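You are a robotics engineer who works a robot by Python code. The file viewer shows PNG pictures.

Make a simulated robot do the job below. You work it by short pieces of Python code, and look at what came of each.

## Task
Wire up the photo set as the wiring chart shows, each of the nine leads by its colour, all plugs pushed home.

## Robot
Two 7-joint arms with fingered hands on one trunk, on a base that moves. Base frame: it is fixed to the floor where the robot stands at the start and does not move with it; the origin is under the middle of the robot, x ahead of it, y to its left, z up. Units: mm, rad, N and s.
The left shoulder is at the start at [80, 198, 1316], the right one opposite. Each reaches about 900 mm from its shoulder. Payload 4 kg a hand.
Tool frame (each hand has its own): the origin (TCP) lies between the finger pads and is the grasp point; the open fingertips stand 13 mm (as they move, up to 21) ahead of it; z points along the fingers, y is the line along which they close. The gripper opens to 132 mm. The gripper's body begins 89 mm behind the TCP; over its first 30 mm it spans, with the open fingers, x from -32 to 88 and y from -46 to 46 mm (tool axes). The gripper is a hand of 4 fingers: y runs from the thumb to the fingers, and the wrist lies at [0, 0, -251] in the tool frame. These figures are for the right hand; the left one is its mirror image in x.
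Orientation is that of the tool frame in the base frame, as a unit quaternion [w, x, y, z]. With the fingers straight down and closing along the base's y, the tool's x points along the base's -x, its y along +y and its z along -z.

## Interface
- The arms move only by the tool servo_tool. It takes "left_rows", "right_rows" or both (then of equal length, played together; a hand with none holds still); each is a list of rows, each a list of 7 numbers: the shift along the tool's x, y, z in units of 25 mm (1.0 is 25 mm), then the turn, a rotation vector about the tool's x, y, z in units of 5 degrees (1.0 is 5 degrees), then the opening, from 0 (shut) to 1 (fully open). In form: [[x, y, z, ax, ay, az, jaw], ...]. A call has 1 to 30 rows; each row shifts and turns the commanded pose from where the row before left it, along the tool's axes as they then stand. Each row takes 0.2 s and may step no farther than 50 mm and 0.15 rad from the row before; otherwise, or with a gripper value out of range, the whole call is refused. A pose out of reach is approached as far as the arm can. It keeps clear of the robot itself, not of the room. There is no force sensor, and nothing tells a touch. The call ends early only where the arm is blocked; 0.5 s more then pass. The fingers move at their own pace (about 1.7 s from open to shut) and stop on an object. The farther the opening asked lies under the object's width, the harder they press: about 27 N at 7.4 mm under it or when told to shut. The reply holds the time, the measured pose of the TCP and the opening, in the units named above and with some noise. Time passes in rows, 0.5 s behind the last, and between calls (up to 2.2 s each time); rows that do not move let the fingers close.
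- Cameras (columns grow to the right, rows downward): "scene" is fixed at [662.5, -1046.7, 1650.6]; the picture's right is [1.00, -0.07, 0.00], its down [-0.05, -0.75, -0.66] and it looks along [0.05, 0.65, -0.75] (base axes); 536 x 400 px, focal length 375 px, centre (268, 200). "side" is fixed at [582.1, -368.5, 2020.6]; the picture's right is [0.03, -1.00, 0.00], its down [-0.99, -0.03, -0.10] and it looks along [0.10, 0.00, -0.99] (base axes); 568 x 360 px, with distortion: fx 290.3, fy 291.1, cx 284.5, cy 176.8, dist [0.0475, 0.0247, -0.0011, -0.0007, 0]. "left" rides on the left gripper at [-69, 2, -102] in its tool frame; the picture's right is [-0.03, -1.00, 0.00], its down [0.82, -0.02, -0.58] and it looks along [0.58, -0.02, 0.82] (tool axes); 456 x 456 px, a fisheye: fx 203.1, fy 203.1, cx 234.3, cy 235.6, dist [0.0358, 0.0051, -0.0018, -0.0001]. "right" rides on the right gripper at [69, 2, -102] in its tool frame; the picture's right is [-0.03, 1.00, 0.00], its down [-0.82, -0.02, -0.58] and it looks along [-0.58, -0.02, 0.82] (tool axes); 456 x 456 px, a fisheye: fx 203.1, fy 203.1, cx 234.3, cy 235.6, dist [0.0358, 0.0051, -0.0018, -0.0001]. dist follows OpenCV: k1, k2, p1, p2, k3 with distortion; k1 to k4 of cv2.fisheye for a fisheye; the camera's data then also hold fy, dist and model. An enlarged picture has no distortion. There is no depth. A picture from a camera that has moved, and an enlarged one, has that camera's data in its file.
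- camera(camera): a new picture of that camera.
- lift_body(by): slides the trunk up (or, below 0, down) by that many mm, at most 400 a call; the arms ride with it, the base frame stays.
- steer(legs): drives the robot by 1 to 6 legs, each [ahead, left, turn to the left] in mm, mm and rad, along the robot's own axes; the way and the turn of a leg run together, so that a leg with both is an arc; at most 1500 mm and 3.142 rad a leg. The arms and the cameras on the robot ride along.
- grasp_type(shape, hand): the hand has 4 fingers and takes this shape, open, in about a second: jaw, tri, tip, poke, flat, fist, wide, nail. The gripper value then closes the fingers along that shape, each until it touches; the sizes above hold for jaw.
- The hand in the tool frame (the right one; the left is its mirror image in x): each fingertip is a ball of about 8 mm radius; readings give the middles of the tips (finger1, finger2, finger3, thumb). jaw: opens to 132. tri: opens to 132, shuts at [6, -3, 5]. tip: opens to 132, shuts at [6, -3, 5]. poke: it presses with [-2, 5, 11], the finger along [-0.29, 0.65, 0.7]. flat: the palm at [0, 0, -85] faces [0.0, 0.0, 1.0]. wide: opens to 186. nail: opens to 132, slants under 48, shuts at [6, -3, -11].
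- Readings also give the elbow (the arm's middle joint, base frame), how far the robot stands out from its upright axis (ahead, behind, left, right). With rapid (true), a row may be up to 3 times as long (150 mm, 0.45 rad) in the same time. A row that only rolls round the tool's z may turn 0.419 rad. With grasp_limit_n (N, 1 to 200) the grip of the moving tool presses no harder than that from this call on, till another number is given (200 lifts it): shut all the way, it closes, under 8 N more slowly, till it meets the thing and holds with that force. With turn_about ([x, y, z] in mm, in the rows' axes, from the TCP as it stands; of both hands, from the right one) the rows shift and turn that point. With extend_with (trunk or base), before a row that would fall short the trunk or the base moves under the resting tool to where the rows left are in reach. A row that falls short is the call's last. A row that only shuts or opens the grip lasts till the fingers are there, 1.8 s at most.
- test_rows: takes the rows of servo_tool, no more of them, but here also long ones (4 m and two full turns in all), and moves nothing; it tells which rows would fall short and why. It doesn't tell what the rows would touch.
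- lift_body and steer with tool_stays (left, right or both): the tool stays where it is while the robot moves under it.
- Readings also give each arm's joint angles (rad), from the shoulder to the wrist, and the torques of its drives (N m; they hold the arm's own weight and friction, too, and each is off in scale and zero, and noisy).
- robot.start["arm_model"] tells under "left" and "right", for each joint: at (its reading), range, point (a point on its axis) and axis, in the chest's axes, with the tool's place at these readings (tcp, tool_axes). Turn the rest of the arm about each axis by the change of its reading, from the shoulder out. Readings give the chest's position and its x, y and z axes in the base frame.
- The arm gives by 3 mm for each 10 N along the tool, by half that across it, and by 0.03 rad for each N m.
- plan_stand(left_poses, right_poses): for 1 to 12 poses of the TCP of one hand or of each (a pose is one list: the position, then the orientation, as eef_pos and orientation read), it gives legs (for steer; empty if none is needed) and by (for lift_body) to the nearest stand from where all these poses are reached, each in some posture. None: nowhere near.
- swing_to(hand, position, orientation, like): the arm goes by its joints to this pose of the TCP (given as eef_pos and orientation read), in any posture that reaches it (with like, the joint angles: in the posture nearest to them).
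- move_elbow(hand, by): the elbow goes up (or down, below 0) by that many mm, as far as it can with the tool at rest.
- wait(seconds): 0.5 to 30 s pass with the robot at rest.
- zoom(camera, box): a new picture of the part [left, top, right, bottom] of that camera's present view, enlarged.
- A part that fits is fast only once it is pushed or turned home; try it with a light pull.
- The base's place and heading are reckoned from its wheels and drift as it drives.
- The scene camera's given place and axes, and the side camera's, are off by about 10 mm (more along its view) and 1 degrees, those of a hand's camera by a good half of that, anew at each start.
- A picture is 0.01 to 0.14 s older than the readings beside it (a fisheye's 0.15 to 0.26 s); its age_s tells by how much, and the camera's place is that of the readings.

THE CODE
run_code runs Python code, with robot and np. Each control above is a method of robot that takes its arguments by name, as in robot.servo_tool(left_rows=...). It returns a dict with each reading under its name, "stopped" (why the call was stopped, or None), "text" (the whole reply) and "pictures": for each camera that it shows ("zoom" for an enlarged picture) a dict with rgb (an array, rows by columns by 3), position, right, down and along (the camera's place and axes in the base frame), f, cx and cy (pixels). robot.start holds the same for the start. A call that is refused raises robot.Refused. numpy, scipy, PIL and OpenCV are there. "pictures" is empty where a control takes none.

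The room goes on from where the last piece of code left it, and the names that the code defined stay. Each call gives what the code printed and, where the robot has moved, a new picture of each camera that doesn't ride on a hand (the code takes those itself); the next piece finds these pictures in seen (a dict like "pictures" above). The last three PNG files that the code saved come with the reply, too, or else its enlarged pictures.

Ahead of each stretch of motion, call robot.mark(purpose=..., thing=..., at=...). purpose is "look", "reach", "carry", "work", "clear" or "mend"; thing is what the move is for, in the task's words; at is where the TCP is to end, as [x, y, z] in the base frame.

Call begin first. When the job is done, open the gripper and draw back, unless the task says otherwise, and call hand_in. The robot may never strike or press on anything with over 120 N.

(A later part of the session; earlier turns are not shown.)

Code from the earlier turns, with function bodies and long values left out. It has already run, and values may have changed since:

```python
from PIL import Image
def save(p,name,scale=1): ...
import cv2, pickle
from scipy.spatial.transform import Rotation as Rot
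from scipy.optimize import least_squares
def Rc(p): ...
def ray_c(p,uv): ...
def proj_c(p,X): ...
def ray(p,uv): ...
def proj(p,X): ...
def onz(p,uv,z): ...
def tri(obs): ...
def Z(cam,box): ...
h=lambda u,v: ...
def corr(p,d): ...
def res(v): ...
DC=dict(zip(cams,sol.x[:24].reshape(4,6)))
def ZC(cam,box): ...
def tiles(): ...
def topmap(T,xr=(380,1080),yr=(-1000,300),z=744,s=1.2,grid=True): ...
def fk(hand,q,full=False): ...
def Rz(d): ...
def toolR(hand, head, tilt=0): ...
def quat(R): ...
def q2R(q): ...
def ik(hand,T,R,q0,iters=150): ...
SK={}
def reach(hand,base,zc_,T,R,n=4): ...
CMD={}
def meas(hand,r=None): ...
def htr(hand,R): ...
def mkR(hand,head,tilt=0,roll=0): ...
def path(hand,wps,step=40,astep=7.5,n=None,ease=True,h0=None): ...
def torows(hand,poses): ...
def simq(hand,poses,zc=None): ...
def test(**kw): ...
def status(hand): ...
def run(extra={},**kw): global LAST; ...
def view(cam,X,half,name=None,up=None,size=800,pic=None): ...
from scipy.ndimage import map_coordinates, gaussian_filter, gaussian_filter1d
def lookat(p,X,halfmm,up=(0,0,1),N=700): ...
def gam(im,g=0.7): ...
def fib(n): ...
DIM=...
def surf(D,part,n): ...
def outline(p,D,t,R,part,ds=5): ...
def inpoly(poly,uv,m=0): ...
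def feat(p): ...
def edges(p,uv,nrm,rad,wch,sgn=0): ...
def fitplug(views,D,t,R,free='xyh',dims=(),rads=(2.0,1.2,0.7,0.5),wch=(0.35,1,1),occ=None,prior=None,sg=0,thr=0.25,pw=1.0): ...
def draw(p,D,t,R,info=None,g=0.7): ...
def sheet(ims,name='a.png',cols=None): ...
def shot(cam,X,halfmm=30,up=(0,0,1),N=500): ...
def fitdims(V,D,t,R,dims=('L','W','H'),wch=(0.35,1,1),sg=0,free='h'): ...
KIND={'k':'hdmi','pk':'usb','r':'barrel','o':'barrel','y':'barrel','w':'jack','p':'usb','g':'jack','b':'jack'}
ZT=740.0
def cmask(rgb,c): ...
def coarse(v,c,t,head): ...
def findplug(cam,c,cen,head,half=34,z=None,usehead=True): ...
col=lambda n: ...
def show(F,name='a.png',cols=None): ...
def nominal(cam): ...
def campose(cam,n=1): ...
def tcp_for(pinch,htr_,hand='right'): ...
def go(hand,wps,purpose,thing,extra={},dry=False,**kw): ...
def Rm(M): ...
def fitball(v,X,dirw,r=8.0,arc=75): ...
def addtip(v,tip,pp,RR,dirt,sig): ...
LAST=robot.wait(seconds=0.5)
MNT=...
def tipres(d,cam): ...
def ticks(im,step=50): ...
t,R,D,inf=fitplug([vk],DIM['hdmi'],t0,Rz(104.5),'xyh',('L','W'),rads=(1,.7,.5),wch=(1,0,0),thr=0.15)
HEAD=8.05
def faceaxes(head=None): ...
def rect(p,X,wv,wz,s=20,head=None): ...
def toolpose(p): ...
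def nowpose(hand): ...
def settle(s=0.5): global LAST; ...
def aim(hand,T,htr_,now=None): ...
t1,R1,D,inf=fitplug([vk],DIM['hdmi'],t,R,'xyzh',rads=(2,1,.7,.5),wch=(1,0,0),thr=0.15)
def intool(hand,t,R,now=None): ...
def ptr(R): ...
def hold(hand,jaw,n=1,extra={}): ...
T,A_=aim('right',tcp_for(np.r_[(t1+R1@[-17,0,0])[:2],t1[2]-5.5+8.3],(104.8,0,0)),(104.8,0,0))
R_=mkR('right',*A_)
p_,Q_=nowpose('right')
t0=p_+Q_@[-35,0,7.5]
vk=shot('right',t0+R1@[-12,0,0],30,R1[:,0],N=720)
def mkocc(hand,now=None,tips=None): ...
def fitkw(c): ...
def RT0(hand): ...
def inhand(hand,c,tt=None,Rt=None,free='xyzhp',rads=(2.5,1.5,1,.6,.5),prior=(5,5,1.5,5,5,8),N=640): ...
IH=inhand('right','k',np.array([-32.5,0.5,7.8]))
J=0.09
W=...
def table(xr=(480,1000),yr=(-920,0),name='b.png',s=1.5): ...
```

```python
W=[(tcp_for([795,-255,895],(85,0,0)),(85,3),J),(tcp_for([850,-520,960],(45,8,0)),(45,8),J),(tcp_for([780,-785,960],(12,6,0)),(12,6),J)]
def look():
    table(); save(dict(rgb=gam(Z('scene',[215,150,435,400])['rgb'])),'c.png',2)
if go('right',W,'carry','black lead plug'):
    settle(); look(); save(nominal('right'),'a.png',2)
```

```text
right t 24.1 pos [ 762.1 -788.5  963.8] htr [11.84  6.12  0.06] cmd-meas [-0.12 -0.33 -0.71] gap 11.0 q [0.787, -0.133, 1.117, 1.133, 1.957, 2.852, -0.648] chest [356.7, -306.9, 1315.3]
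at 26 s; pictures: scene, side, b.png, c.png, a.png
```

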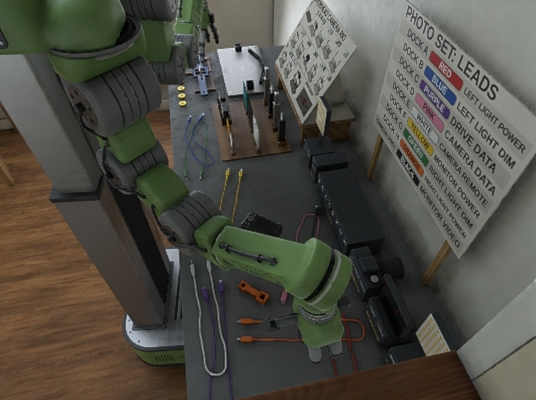

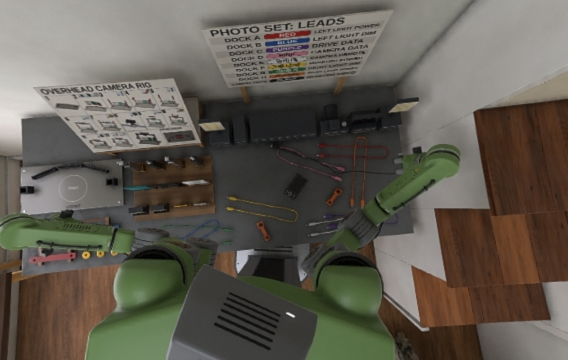

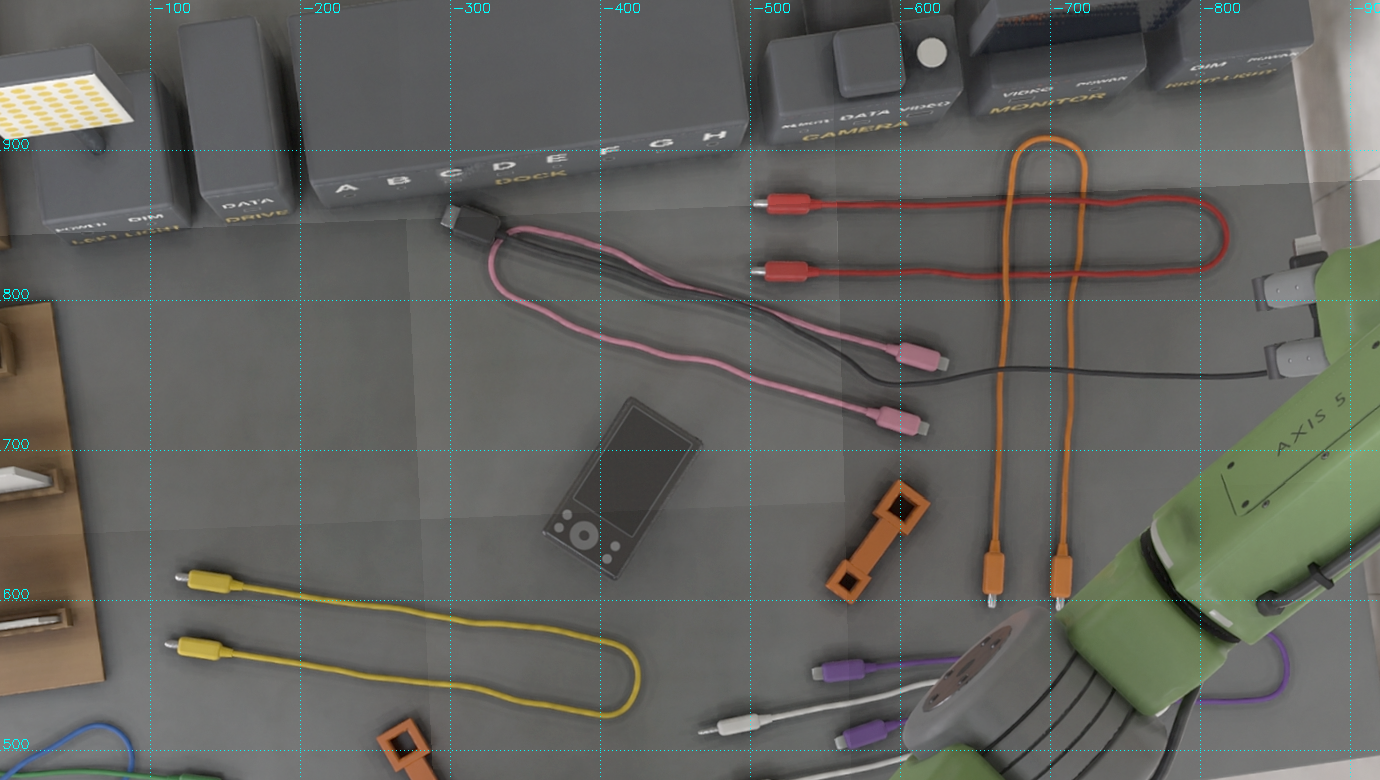

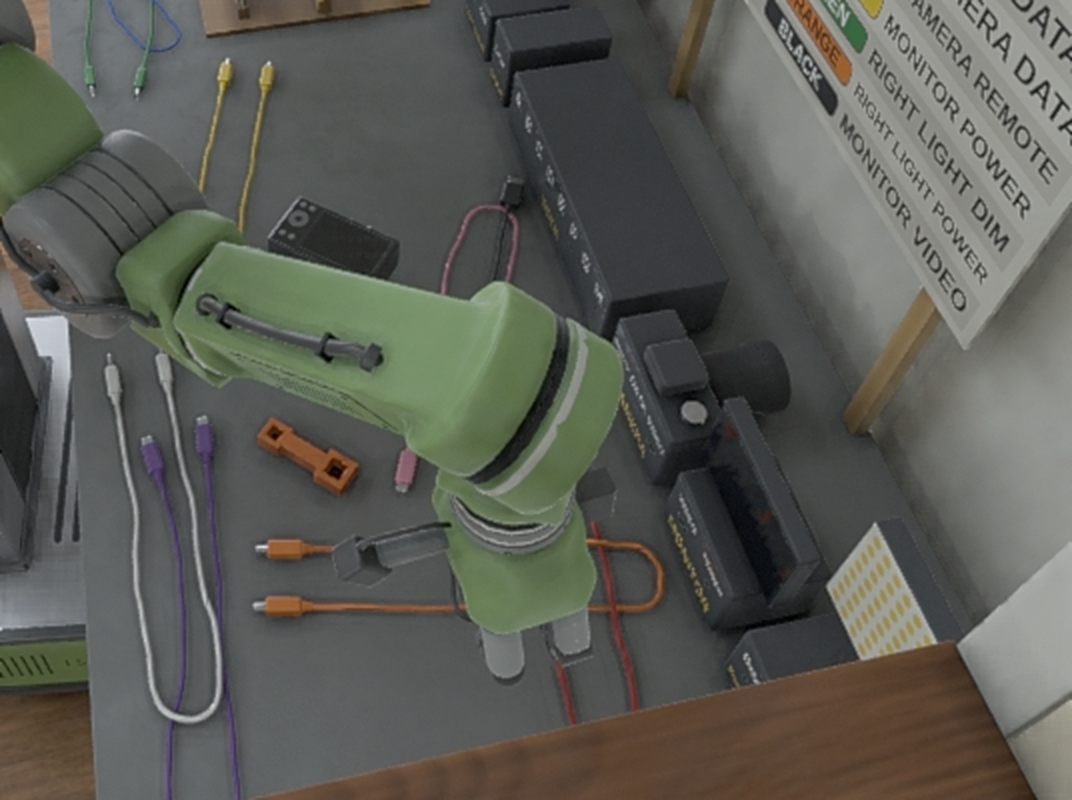

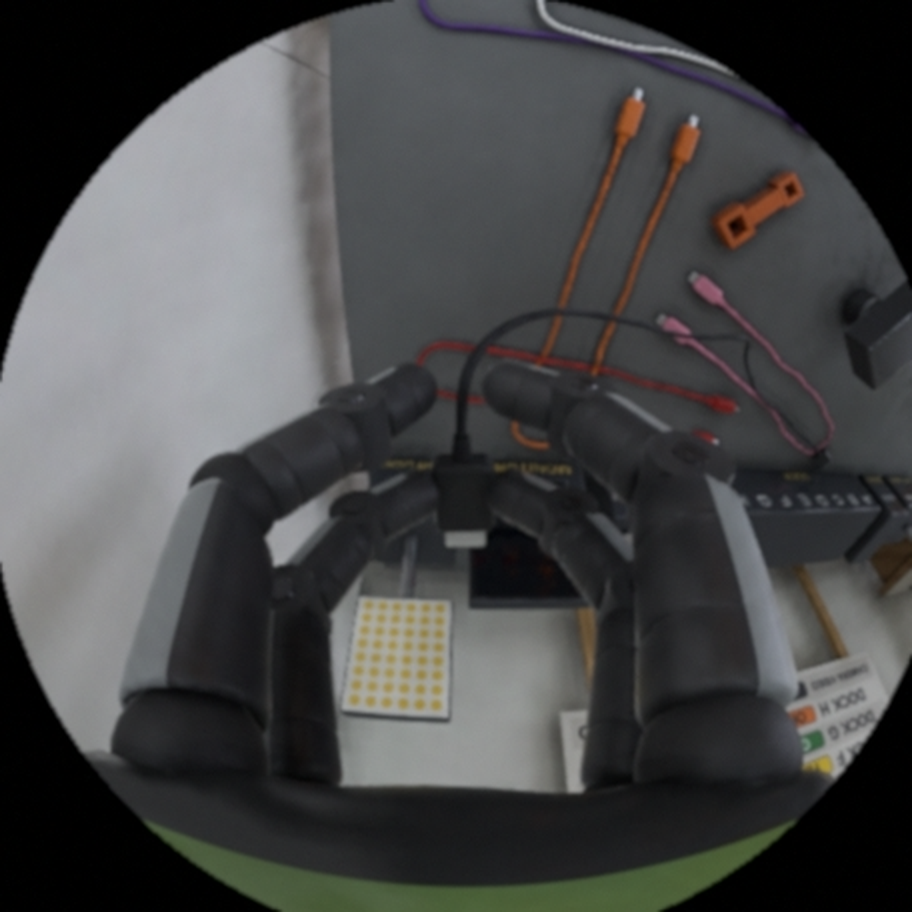

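```python
W=[(np.array([660,-825,1025.]),(-25,24),J)]
if go('right',W,'carry','black lead plug',step=25,astep=6):
    settle(); look()
```

```text
right t 28.9 pos [ 662.7 -821.2 1022.7] htr [-25.01  24.13  -0.09] cmd-meas [-2.7 -3.8  2.3] gap 10.9 q [1.138, -0.356, 1.018, 1.745, 2.169, 2.834, -0.201] chest [355.4, -306.5, 1318.0]
at 30 s; pictures: scene, side, b.png, c.png
```

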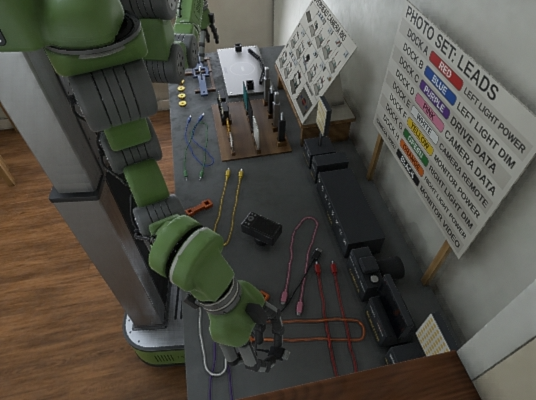

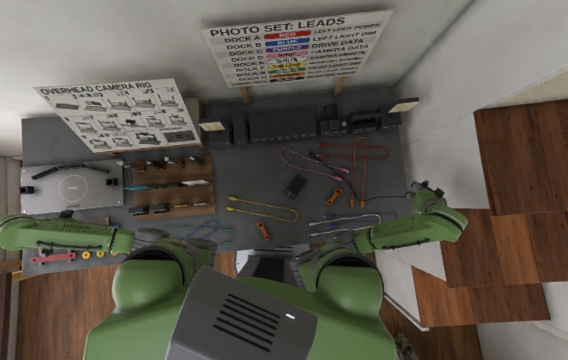

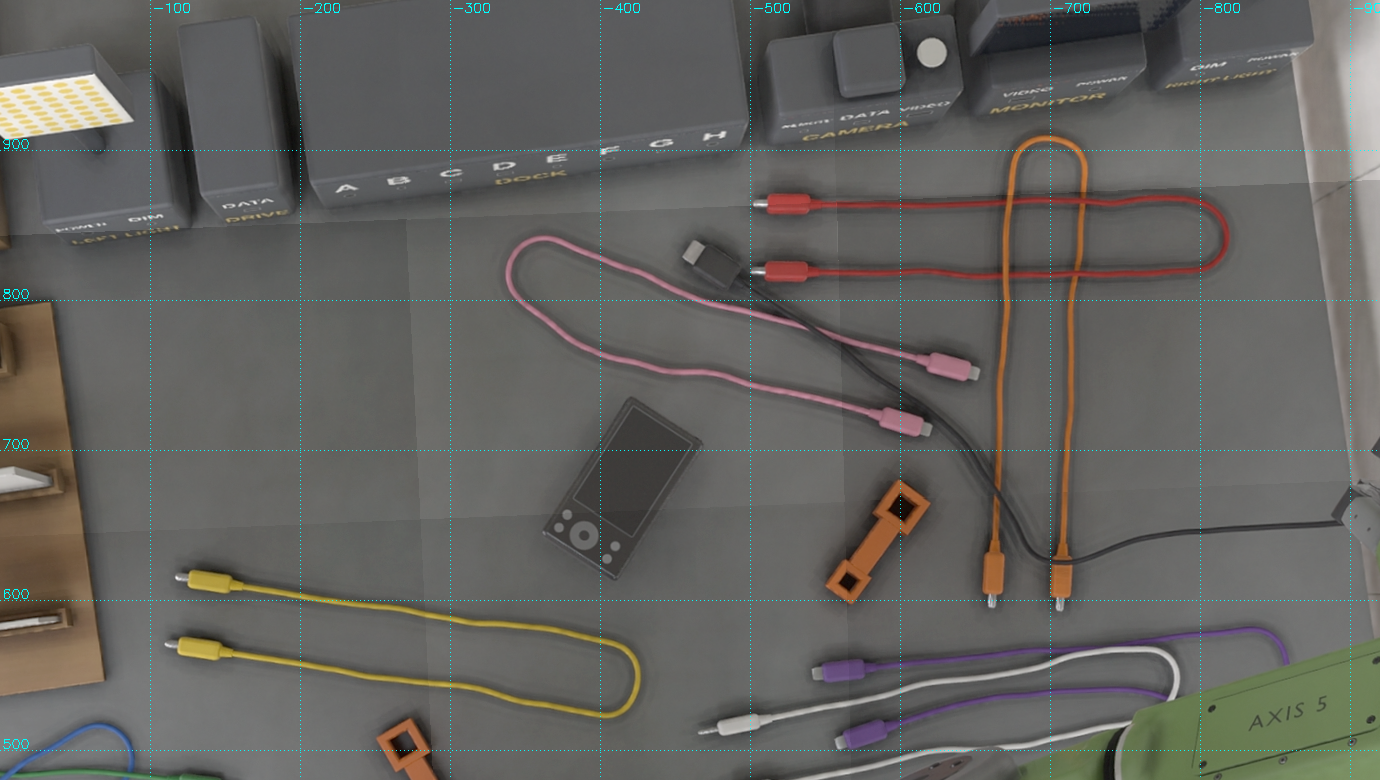

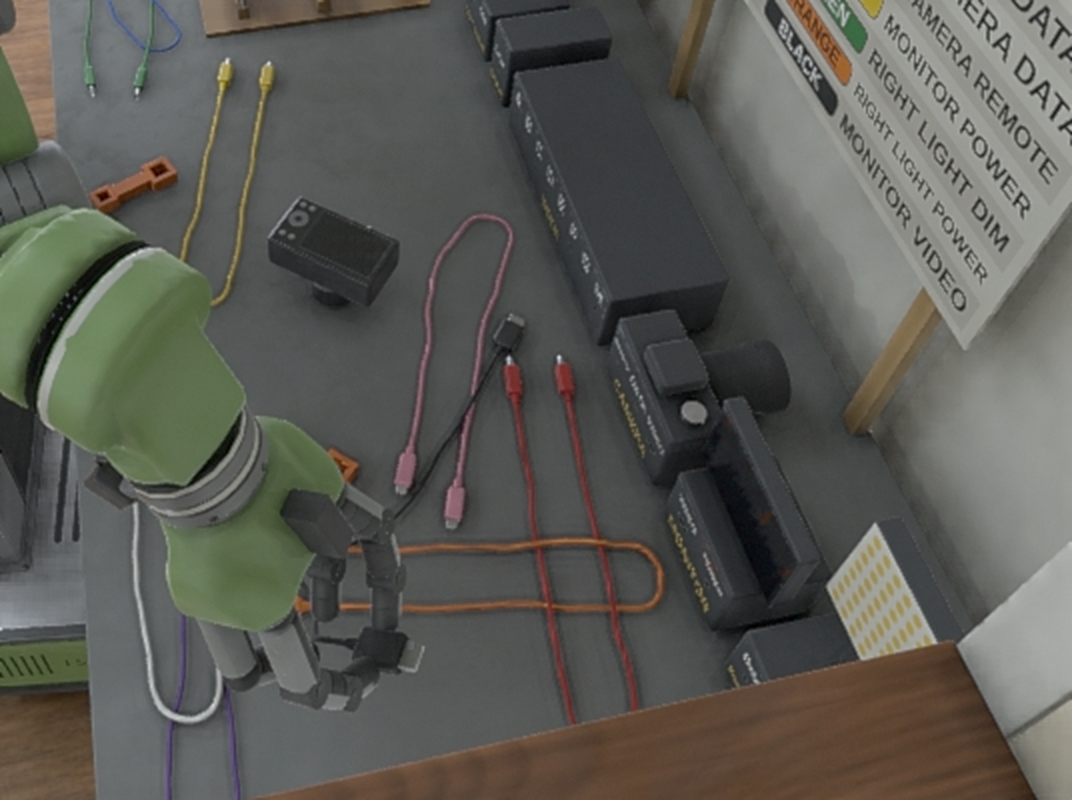

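```python
ODO=np.array([3.5,6.3,0.])
SR={n:np.r_[SK[n][:2]+ODO[:2],775.0] for n in SK}
U=Rz(HEAD)[:,0]; Vv=Rz(HEAD)[:,1]
def pose_for(hand,IH,X,gap,head=None,dz=0,dv=0,pitch=0):
    """tool pose that puts the plug's tip gap mm before the point X, square to the face"""
    Rp=Rot.from_euler('ZY',[HEAD if head is None else head,-pitch],degrees=True).as_matrix(); tp=X-Rp[:,0]*(gap+IH['D']['l'])+[0,0,dz]+Rp[:,1]*dv
    Q=Rp@IH['Rt'].T; return tp-Q@IH['tt'],htr(hand,Q)
T,A_=pose_for('right',IH,SR['mon_vid'],25); print(T,A_)
W=[(np.array([770,-800,915.]),(0,8),J),(T+[-15,-30,25],A_,J),(T,A_,J)]
if go('right',W,'carry','black lead plug',step=35):
    settle(); look(); save(nominal('right'),'a.png',2)
```

```text
[ 858.11 -677.29  786.13] [7.07 1.66 0.02]
right t 32.5 pos [ 861.2 -677.4  788.1] htr [7.11 1.74 0.24] cmd-meas [-3.09  0.11 -1.97] gap 11.2 q [0.414, 0.168, 0.36, 1.194, 2.445, 2.096, 0.333] chest [356.4, -307.0, 1321.6]
at 33 s; pictures: scene, side, b.png, c.png, a.png
```

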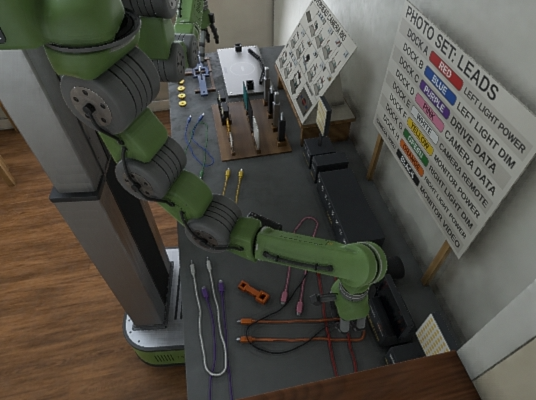

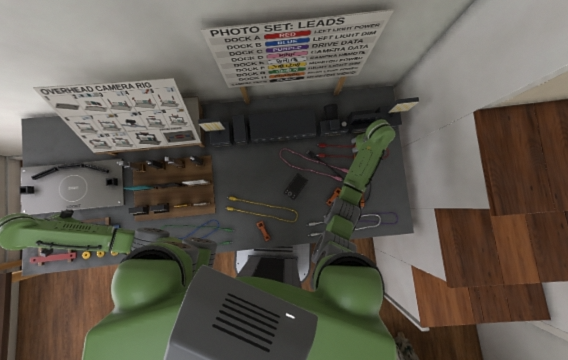

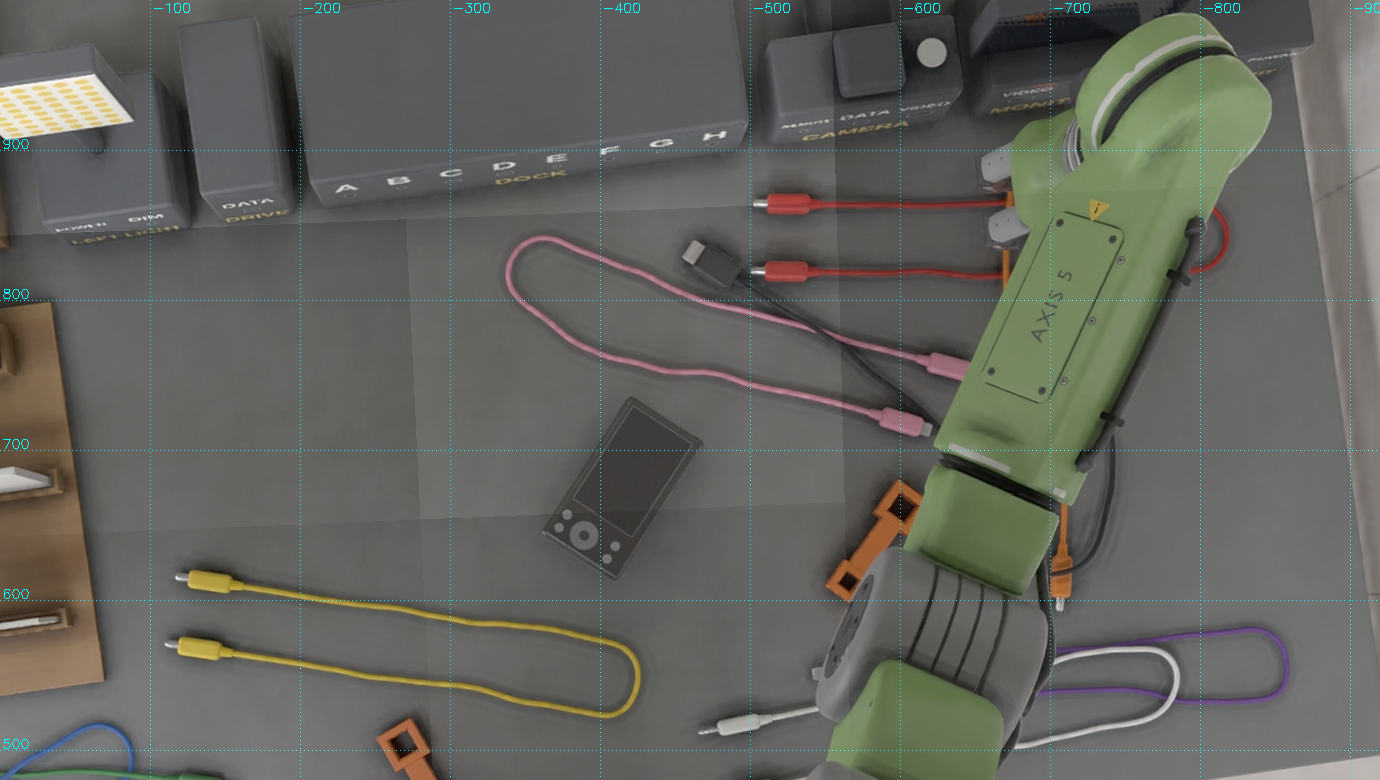

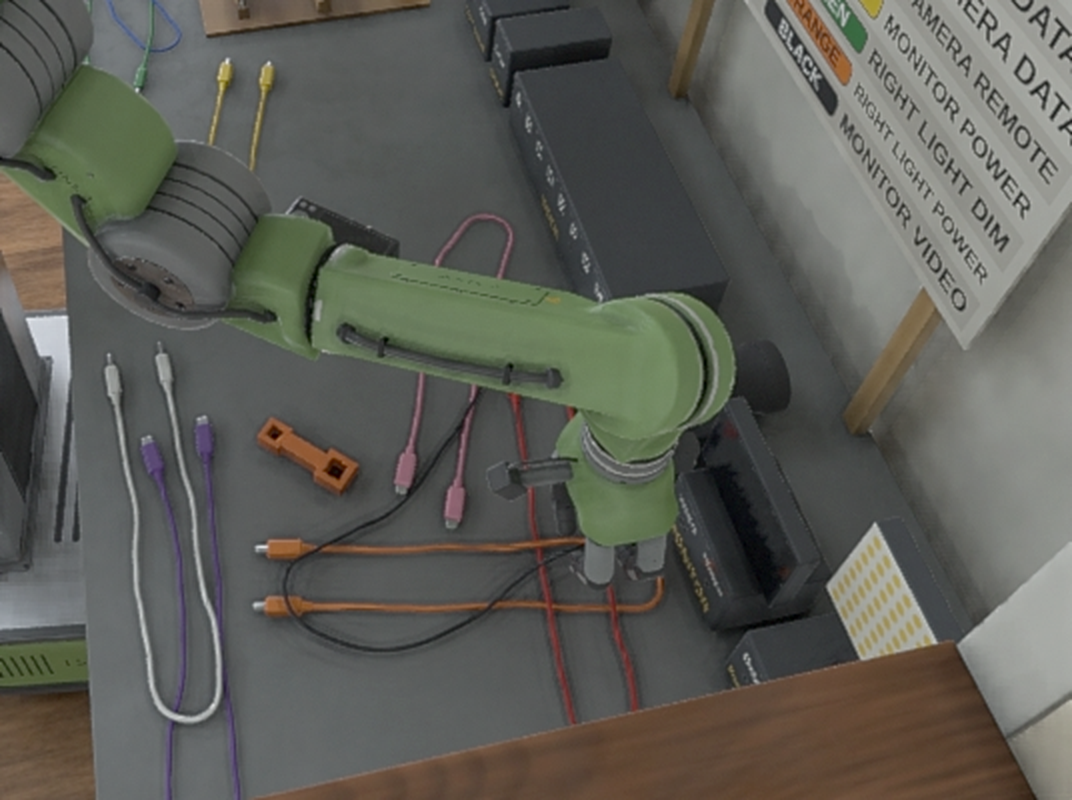

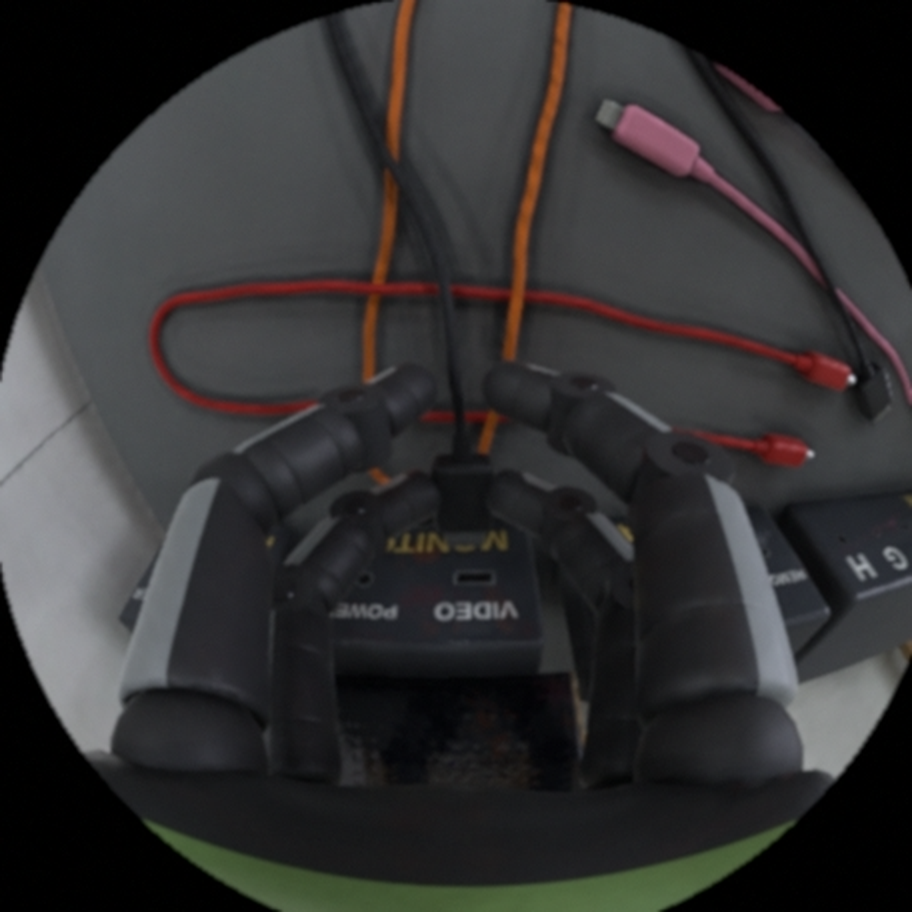

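```python
SKIND={'A':'barrel','B':'jack','C':'usb','D':'usb','E':'jack','F':'barrel','G':'jack','H':'barrel','mon_pow':'barrel','r_dim':'jack','r_pow':'barrel','cam_vid':'hdmi','cam_data':'usb','cam_rem':'jack','mon_vid':'hdmi','l_pow':'barrel','l_dim':'jack','drive':'usb'}
RIM={'barrel':(7.1,7.1),'jack':(5.1,5.1),'usb':(10.1,4.3),'hdmi':(15.6,6.1)}  # mid-line of the bright rim
def rimfit(raw,n,X,search=6,mask=None,s=16):
    """find the rim in the face plane through X; returns the point in that plane, the rim's size, the score, a picture"""
    k=SKIND[n]; w,hh=RIM[k]; im=rect(raw,X,w/2+2.5+search,hh/2+2.5+search,s); g=np.log(cv2.cvtColor(im,cv2.COLOR_RGB2GRAY).astype(np.float32)+8)
    def sdf(a,b,w,hh): return np.hypot(a/w,b/hh)*(w+hh)/2-(w+hh)/4 if k in('barrel','jack') else np.maximum(np.abs(a)-w/2,np.abs(b)-hh/2)
    a,b=np.meshgrid(np.arange(-int((w/2+1.8)*s),int((w/2+1.8)*s)+1)/s,np.arange(-int((hh/2+1.8)*s),int((hh/2+1.8)*s)+1)/s)
    d=sdf(a,b,w,hh); tp=cv2.GaussianBlur(np.where(d<-.45,-.8,np.where(d<.45,1,0)).astype(np.float32),(0,0),0.2*s)
    M=cv2.matchTemplate(g,tp,cv2.TM_CCOEFF_NORMED); _,sc,_,loc=cv2.minMaxLoc(M)
    c=np.array(loc)+(np.array(tp.shape[::-1])-1)/2; c0=(np.array(g.shape[::-1])-1)/2
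    # ridge points
    if k in('barrel','jack'):
        an=np.linspace(0,2*np.pi,48,endpoint=False); nr=np.c_[np.cos(an),np.sin(an)]; un=nr*.5
    else:
        q=np.linspace(-.4,.4,16); q2=np.linspace(-.25,.25,8)
        un=np.r_[np.c_[q,q*0+.5],np.c_[q,q*0-.5],np.c_[q2*0+.5,q2],np.c_[q2*0-.5,q2]]; nr=np.r_[[[0,1]]*16,[[0,-1]]*16,[[1,0]]*8,[[-1,0]]*8]
    G=cv2.GaussianBlur(cv2.cvtColor(im,cv2.COLOR_RGB2GRAY).astype(np.float32),(0,0),0.12*s); x=np.r_[c,w*s,hh*s]
    for it in range(3):
        P=x[:2]+un*x[2:]; o=np.arange(-.3*s,1.1*s,.5); Q=P[:,None]+o[None,:,None]*nr[:,None]; Vv_=map_coordinates(G,[Q[...,1],Q[...,0]],order=1,mode='nearest')
        dv=np.maximum(0,-np.gradient(Vv_,axis=1))**3; off=(dv*o).sum(1)/(dv.sum(1)+1e-9); wt=dv.max(1)**(1/3); ok=wt>0.4*np.median(wt); E=P+off[:,None]*nr
        so=least_squares(lambda y:((y[:2]+un*y[2:]-E)*nr).sum(1)[ok],x+[0,0,s,s],loss='cauchy',f_scale=0.08*s); y=so.x; x=y-[0,0,.9*s,.9*s]
    u,v,w_=faceaxes(); Xo=X-(y[0]-c0[0])/s*v-(y[1]-c0[1])/s*w_; out=gam(im,0.5)
    for e in E[ok]: cv2.circle(out,(int(round(e[0])),int(round(e[1]))),1,(255,0,255),-1)
    cv2.drawMarker(out,(int(y[0]),int(y[1])),(0,255,255),0,10)
    return Xo,y[2:]/s,sc,out
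def socket(hand,n,search=6):
    v=shot(hand,SR[n],11+search,N=16); raw=corr(v['raw'],DC[hand]); X,sz,sc,im=rimfit(raw,n,SR[n],search)
    return dict(n=n,X=X,sz=sz,sc=sc,im=im,raw=v['raw'],uv=proj(raw,X)[0],o=raw['position'],d=(X-raw['position'])/np.linalg.norm(X-raw['position']))
SS=[socket('right',n) for n in ('mon_vid','mon_pow','H','G','cam_rem')]
for s_ in SS: print(s_['n'],s_['X'],s_['X']-SR[s_['n']],s_['sz'],round(s_['sc'],2))
sheet([s_['im'] for s_ in SS],'b.png')
IH2=inhand('right','k',IH['tt'],IH['Rt'],rads=(1,.6,.5))
v=shot('right',SR['mon_vid']-U*25,36,U,N=900)
sheet([draw(IH2['v'],IH2['D'],IH2['t'],IH2['R'],IH2['inf'],0.45),gam(v['rgb'],0.45)],'a.png')
```

```text
mon_vid [ 928.24 -664.62  777.72] [-0.43  3.04  2.72] [16.24  6.83] 0.96
mon_pow [ 935.12 -710.99  777.79] [-0.57  4.06  2.79] [7.54 7.64] 0.9
H [ 900.36 -464.97  776.01] [-0.16  1.14  1.01] [8.19 7.94] 0.97
G [ 895.59 -430.83  775.67] [-0.17  1.2   0.67] [6.3  5.94] 0.95
cam_rem [ 908.39 -524.96  776.74] [-0.12  0.88  1.74] [5.96 5.8 ] 0.65
in hand [-37.22   0.12  11.98] hpr [ 0.76 -2.58 -0.  ] sd [0.51 0.08 0.52 0.27 0.63] rms 0.103 109
at 33 s; pictures: a.png
```

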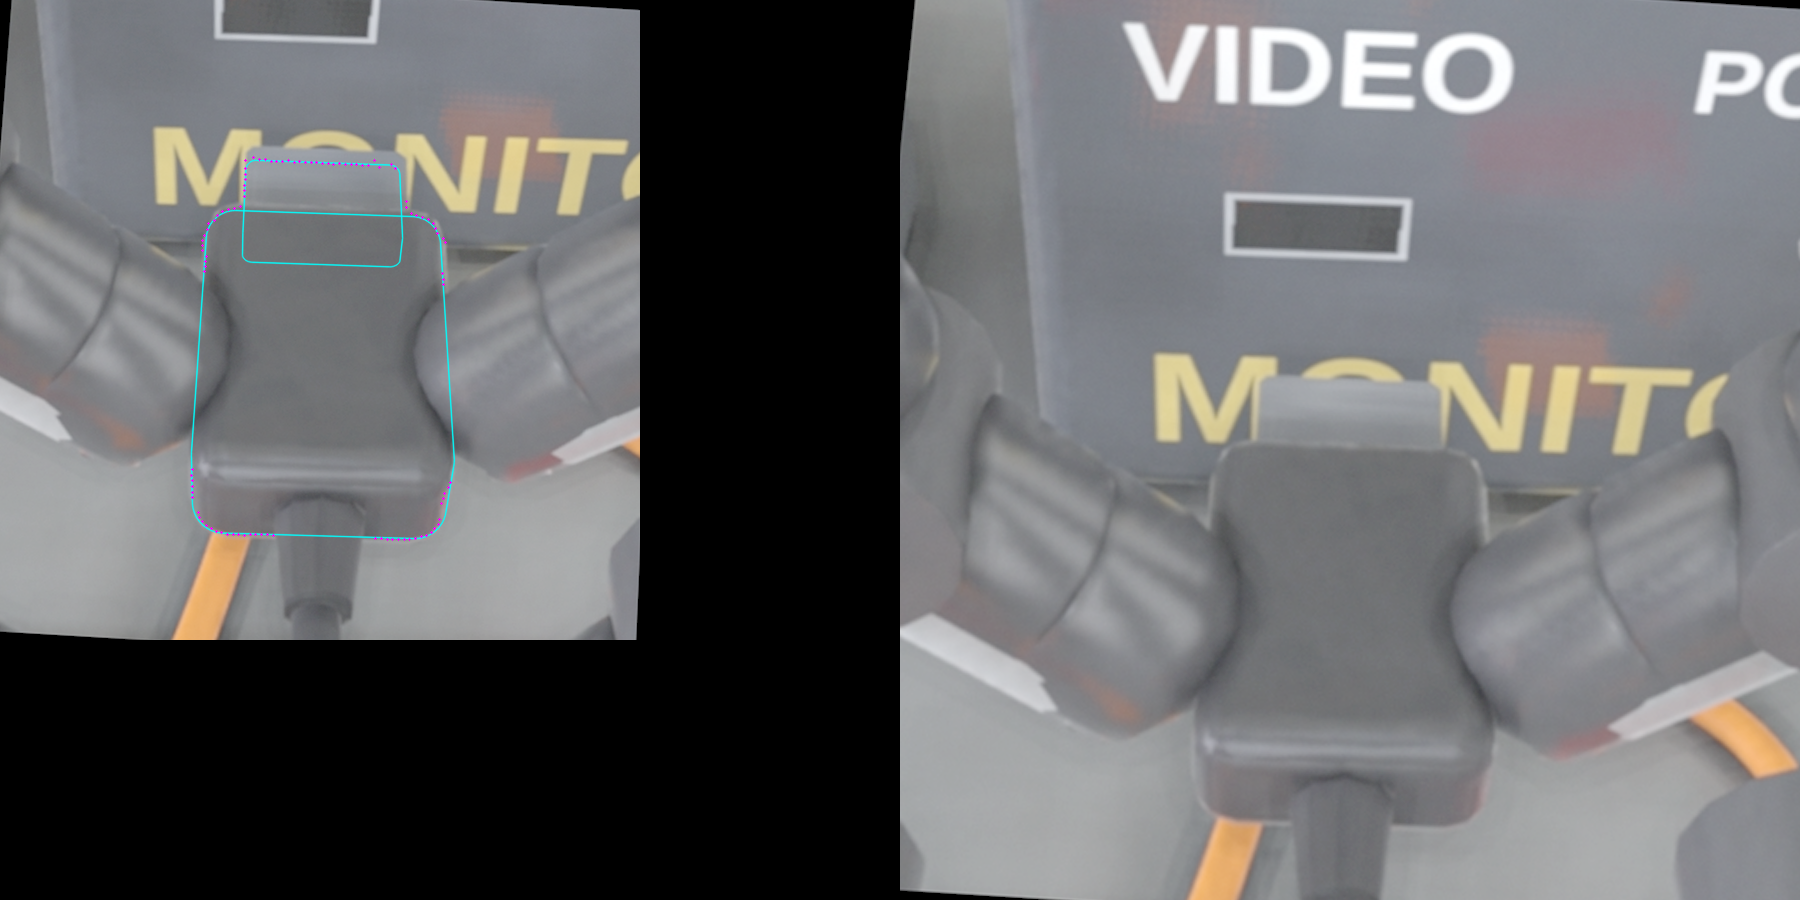

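```python
U0=Rz(8.05)[:,0]; V0=Rz(8.05)[:,1]
VS={n:float((SK[n]-SK['H'])@V0) for n in SK}
for i,n in enumerate('HGFEDCBA'): VS[n]=34.1*i
print({n:round(v,1) for n,v in VS.items()})
ZS=775.0
def rowfit(SS,target,zsig=1.0):
    X0=SR[target]
    def pts(x,ns): 
        e=Rot.from_euler('ZX',[HEAD+x[3],x[4]],degrees=True).as_matrix()[:,1]
        return np.array([np.r_[X0[:2],ZS]+x[:3]+e*(VS[n]-VS[target]) for n in ns])
    def f(x):
        P=pts(x,[s['n'] for s in SS]); out=[]
        for s,p in zip(SS,P): out+=list(np.cross(p-s['o'],s['d'])/(0.05 if s['n']==target else 0.12+0.001*abs(VS[s['n']]-VS[target])))
        return np.r_[out,x[2]/zsig,x[3]/1.0,x[4]/0.2,x[:2]/20]
    so=least_squares(f,np.zeros(5),loss='soft_l1',f_scale=2); sd=np.sqrt(np.diag(np.linalg.inv(so.jac.T@so.jac)))
    print('row',pts(so.x,[target])[0],'head',round(HEAD+so.x[3],2),'roll',round(so.x[4],2),'sd',sd,'res',[round(float(np.linalg.norm(so.fun[3*i:3*i+3])),1) for i in range(len(SS))])
    return dict(zip(VS,pts(so.x,list(VS)))),HEAD+so.x[3]
SRn,hd=rowfit([s for s in SS if s['sc']>0.8],'mon_vid')
SRn,hd=rowfit([s for s in SS if s['sc']>0.8],'mon_vid',5)
print(LAST['right_fingertips'])
v=IH2['v']
ims=[ticks(cv2.convertScaleAbs(v['rgb'],alpha=3.2,beta=0))]
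v=IH['v']; ims.append(ticks(cv2.convertScaleAbs(v['rgb'],alpha=2.5,beta=0))); sheet(ims,'a.png')
```

```text
{'A': 238.7, 'B': 204.6, 'C': 170.5, 'D': 136.4, 'E': 102.3, 'F': 68.2, 'G': 34.1, 'H': 0.0, 'mon_pow': -251.4, 'r_dim': -320.4, 'r_pow': -362.4, 'cam_vid': -136.3, 'cam_data': -98.4, 'cam_rem': -60.3, 'mon_vid': -203.5, 'l_pow': 410.6, 'l_dim': 368.8, 'drive': 302.9}
row [ 931.27 -664.25  775.3 ] head 8.47 roll -0.07 sd [0.37 0.06 0.3  0.12 0.09] res [0.1, 0.2, 0.1, 0.1]
row [ 931.24 -664.25  775.33] head 8.46 roll -0.08 sd [0.39 0.06 0.31 0.12 0.1 ] res [0.1, 0.1, 0.2, 0.2]
[[18.0, 13.8, 5.2], [-17.8, 15.1, 5.0], [-18.2, -15.0, 5.7], [18.4, -14.3, 5.0]]
at 33 s; pictures: a.png
```

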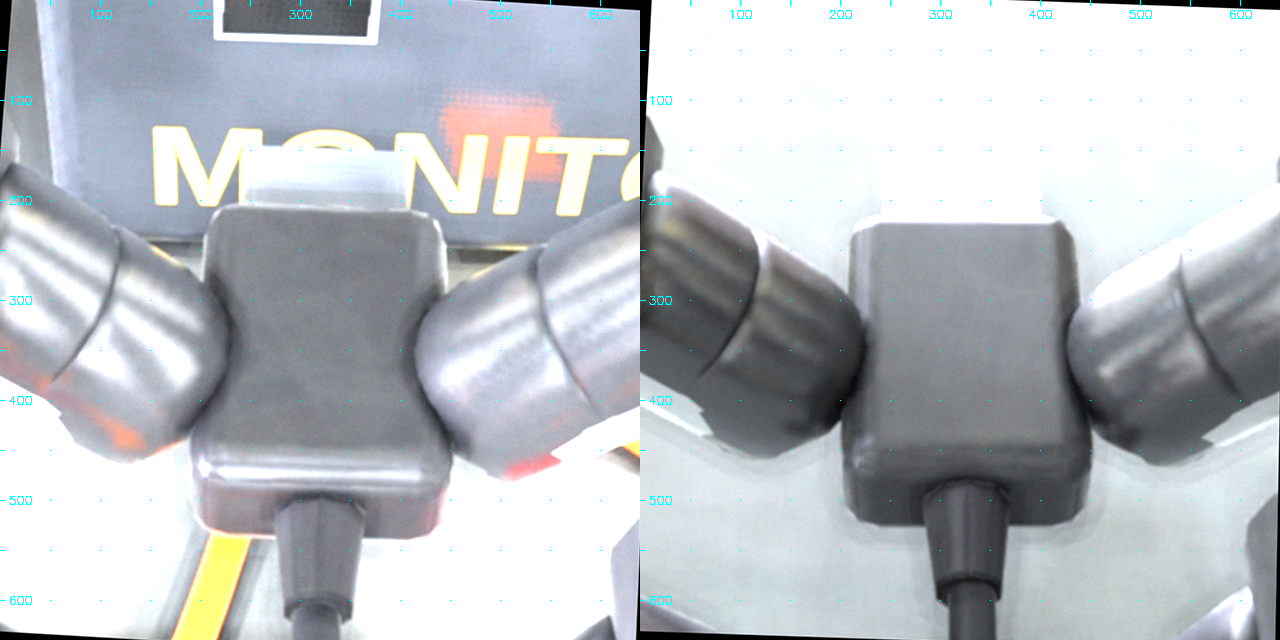

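```python
def mkRt(hand,hd,pt,rl=0): return RT0(hand)@Rot.from_euler('ZYX',[hd,-pt,rl],degrees=True).as_matrix()
IH2=inhand('right','k',np.array([-37.2,0.1,10.8]),mkRt('right',0.8,1.2),rads=(.7,.5,.4),prior=(5,5,5,5,5,8))
im=draw(IH2['v'],IH2['D'],IH2['t'],IH2['R'],IH2['inf'],0.5)
IH3=inhand('right','k',np.array([-37.2,0.1,10.8]),mkRt('right',0.8,1.2),free='xyzhpr',rads=(.7,.5,.4),prior=(5,5,5,5,5,8))
sheet([im,draw(IH3['v'],IH3['D'],IH3['t'],IH3['R'],IH3['inf'],0.5)],'a.png')
for I in (IH2,IH3):
    tip=I['t']+I['R'][:,0]*9; print(tip,(SRn['mon_vid']-tip)@Rz(hd),ptr(I['R']))
sheet([gam(shot(c,IH2['t'],60,N=700)['rgb'],0.5) for c in ('scene','side')],'b.png')
```

```text
in hand [-37.73  -0.01  11.25] hpr [0.52 1.78 0.01] sd [0.4  0.08 0.46 0.27 0.66] rms 0.094 119
in hand [-37.74  -0.02  11.27] hpr [ 0.5   1.8  -0.05] sd [0.4  0.08 0.46 0.29 0.66 0.85] rms 0.094 119
[ 906.77 -670.44  778.51] [25.11  2.53 -3.18] [7.66 3.54 0.04]
[ 906.78 -670.45  778.5 ] [25.1   2.53 -3.17] [ 7.64  3.56 -0.02]
at 33 s; pictures: a.png, b.png
```

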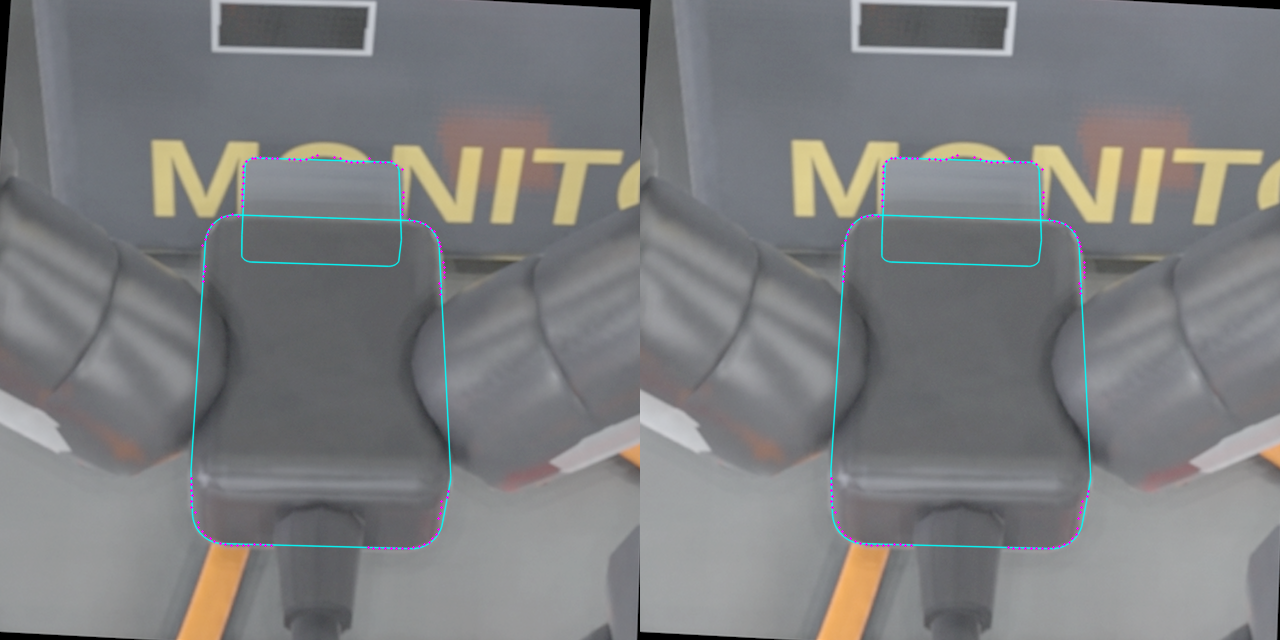

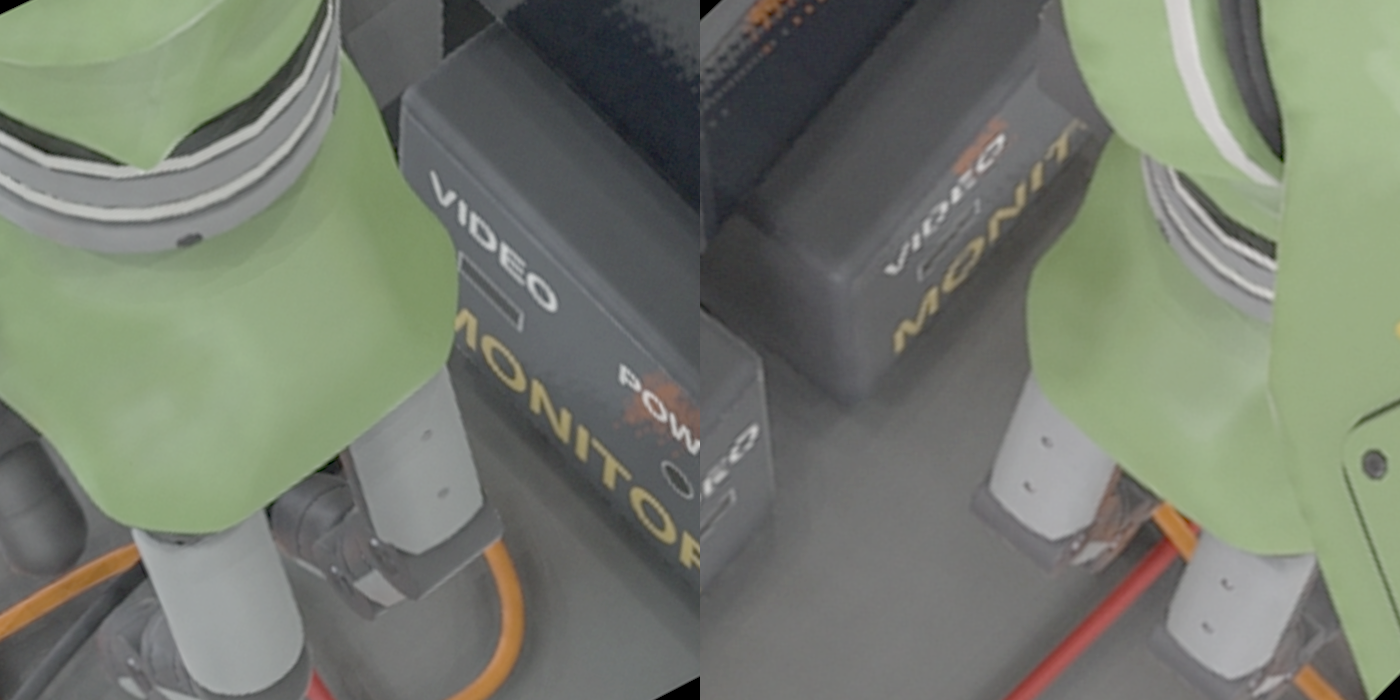

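```python
def step_to(hand,IH,X,gap,head,thing,purpose='carry',n=3,dz=0,dv=0,rot=True,wait=True):
    T,A_=pose_for(hand,IH,X,gap,head,dz,dv); p,Q=IH['now']
    if not rot:
        tip=IH['t']+IH['R'][:,0]*IH['D']['l']; M=Rz(head); T=p+(X+M@[-gap,dv,dz]-tip); A_=htr(hand,Q)
    a=htr(hand,Q); c=htr(hand,CMD[hand][1]); Tc=T+(CMD[hand][0]-p); Ac=A_+((c-a+180)%360-180)
    P=path(hand,[(Tc,Ac,CMD[hand][2])],n=n,ease=False)
    robot.mark(purpose=purpose,thing=thing,at=[float(x) for x in Tc]); ok=run(**{hand:P})
    if wait: settle()
    print('moved by',(Tc-P[0][0])*n/max(1,n-1),'to htr',Ac); return ok
def measure(hand,c,target,IH,others,search=4,**kw):
    global SR,HEADn
    SS=[]
    for n in [target]+list(others):
        try:
            s=socket(hand,n,search)
            if s['sc']>0.75 or (n==target and s['sc']>0.5): SS.append(s)
        except Exception as e: pass
    print([(s['n'],round(s['sc'],2),s['sz'].round(1).tolist()) for s in SS])
    SRn,HEADn=rowfit(SS,target); SR.update(SRn)
    I=inhand(hand,c,IH['tt'],IH['Rt'],**(dict(rads=(1.2,.7,.5,.4),prior=(5,5,2,5,5,8))|kw))
    tip=I['t']+I['R'][:,0]*I['D']['l']; I['off']=(SR[target]-tip)@Rz(HEADn); print('socket-tip (u,v,z)',I['off'],'plug hpr',ptr(I['R'])-[HEADn,0,0],'hand',htr(hand,I['now'][1]))
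    im=draw(I['v'],I['D'],I['t'],I['R'],I['inf'],0.5); u=proj(I['v'],SR[target])[0]; cv2.drawMarker(im,(int(u[0]),int(u[1])),(0,255,0),0,14)
    sheet([im]+[s['im'] for s in SS[:1]],'a.png'); I['SS']=SS; return I
SR.update(SRn); HEADn=hd
step_to('right',IH2,SR['mon_vid'],8,hd,'black lead plug into MONITOR VIDEO')
IH=measure('right','k','mon_vid',IH2,['mon_pow','H','G','F'])
```

```text
moved by [17.31  4.47 -0.3 ] to htr [ 7.87 -1.87 -0.05]
[('mon_vid', 0.9, [16.6, 7.0]), ('H', 0.97, [8.3, 8.0]), ('G', 0.95, [6.3, 5.9])]
row [ 931.53 -664.82  775.74] head 8.5 roll 0.09 sd [0.65 0.08 0.63 0.18 0.16] res [0.0, 0.0, 0.2]
in hand [-37.86  -0.14  11.23] hpr [ 0.72  2.2  -0.  ] sd [0.39 0.08 0.47 0.33 0.64] rms 0.078 110
socket-tip (u,v,z) [ 8.22 -0.64  2.46] plug hpr [ 0.01  0.2  -0.27] hand [ 7.77 -1.99 -0.29]
at 35 s; pictures: scene, side, a.png
```

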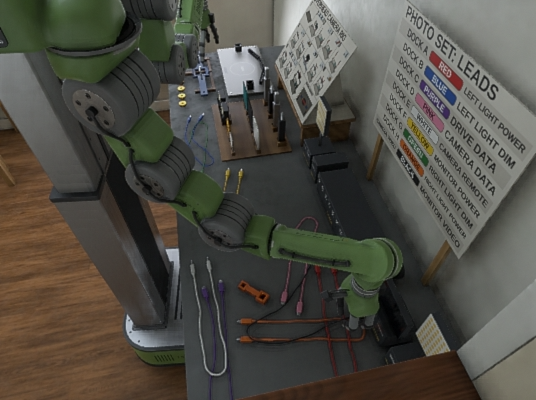

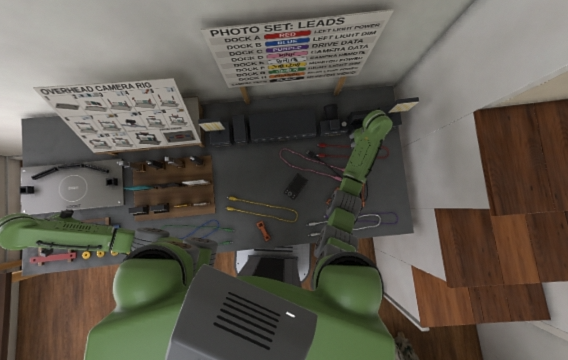

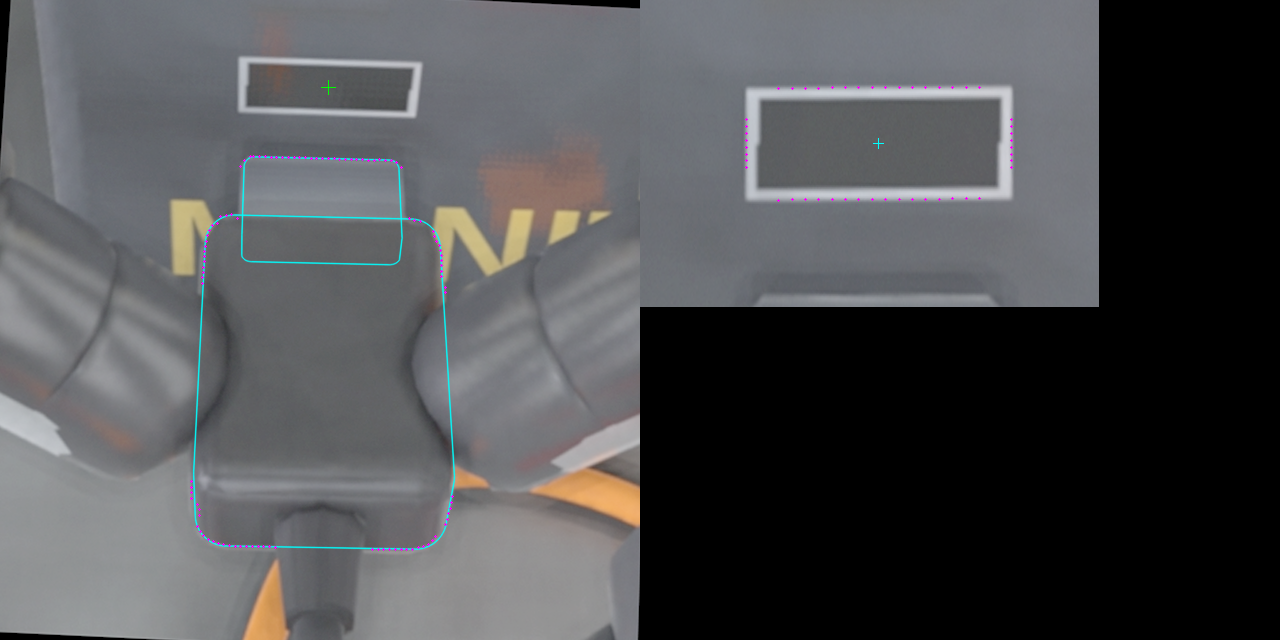

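```python
status('right')
step_to('right',IH,SR['mon_vid'],3,HEADn,'black lead plug into MONITOR VIDEO',n=2,rot=False); status('right')
IH=measure('right','k','mon_vid',IH,['mon_pow','H','G','F'])
```

```text
right t 34.7 pos [ 877.8 -672.7  785.2] htr [ 7.79 -1.85 -0.22] cmd-meas [-2.38 -0.12  0.63] gap 11.2 q [0.37, 0.281, 0.314, 1.093, 2.389, 2.126, 0.344] chest [356.7, -306.5, 1316.5]
moved by [5.26 0.13 2.46] to htr [ 7.87 -1.87 -0.05]
right t 36.0 pos [ 882.5 -672.7  787.2] htr [ 7.79 -1.86 -0.33] cmd-meas [-1.82  0.01  1.09] gap 11.1 q [0.365, 0.297, 0.312, 1.08, 2.389, 2.126, 0.349] chest [356.7, -306.4, 1316.5]
[('mon_vid', 0.82, [16.9, -14.3]), ('H', 0.96, [8.4, 8.1]), ('G', 0.94, [6.3, 6.0])]
row [ 941.39 -663.45  776.36] head 11.33 roll 0.0 sd [0.71 0.08 0.65 0.21 0.17] res [0.1, 2.7, 2.0]
in hand [-37.68  -0.17  10.94] hpr [0.56 2.52 0.01] sd [0.34 0.08 0.41 0.28 0.58] rms 0.075 119
socket-tip (u,v,z) [14.59 -2.01  0.97] plug hpr [-2.99  0.46 -0.25] hand [ 7.78 -2.06 -0.27]
at 36 s; pictures: scene, side, a.png
```

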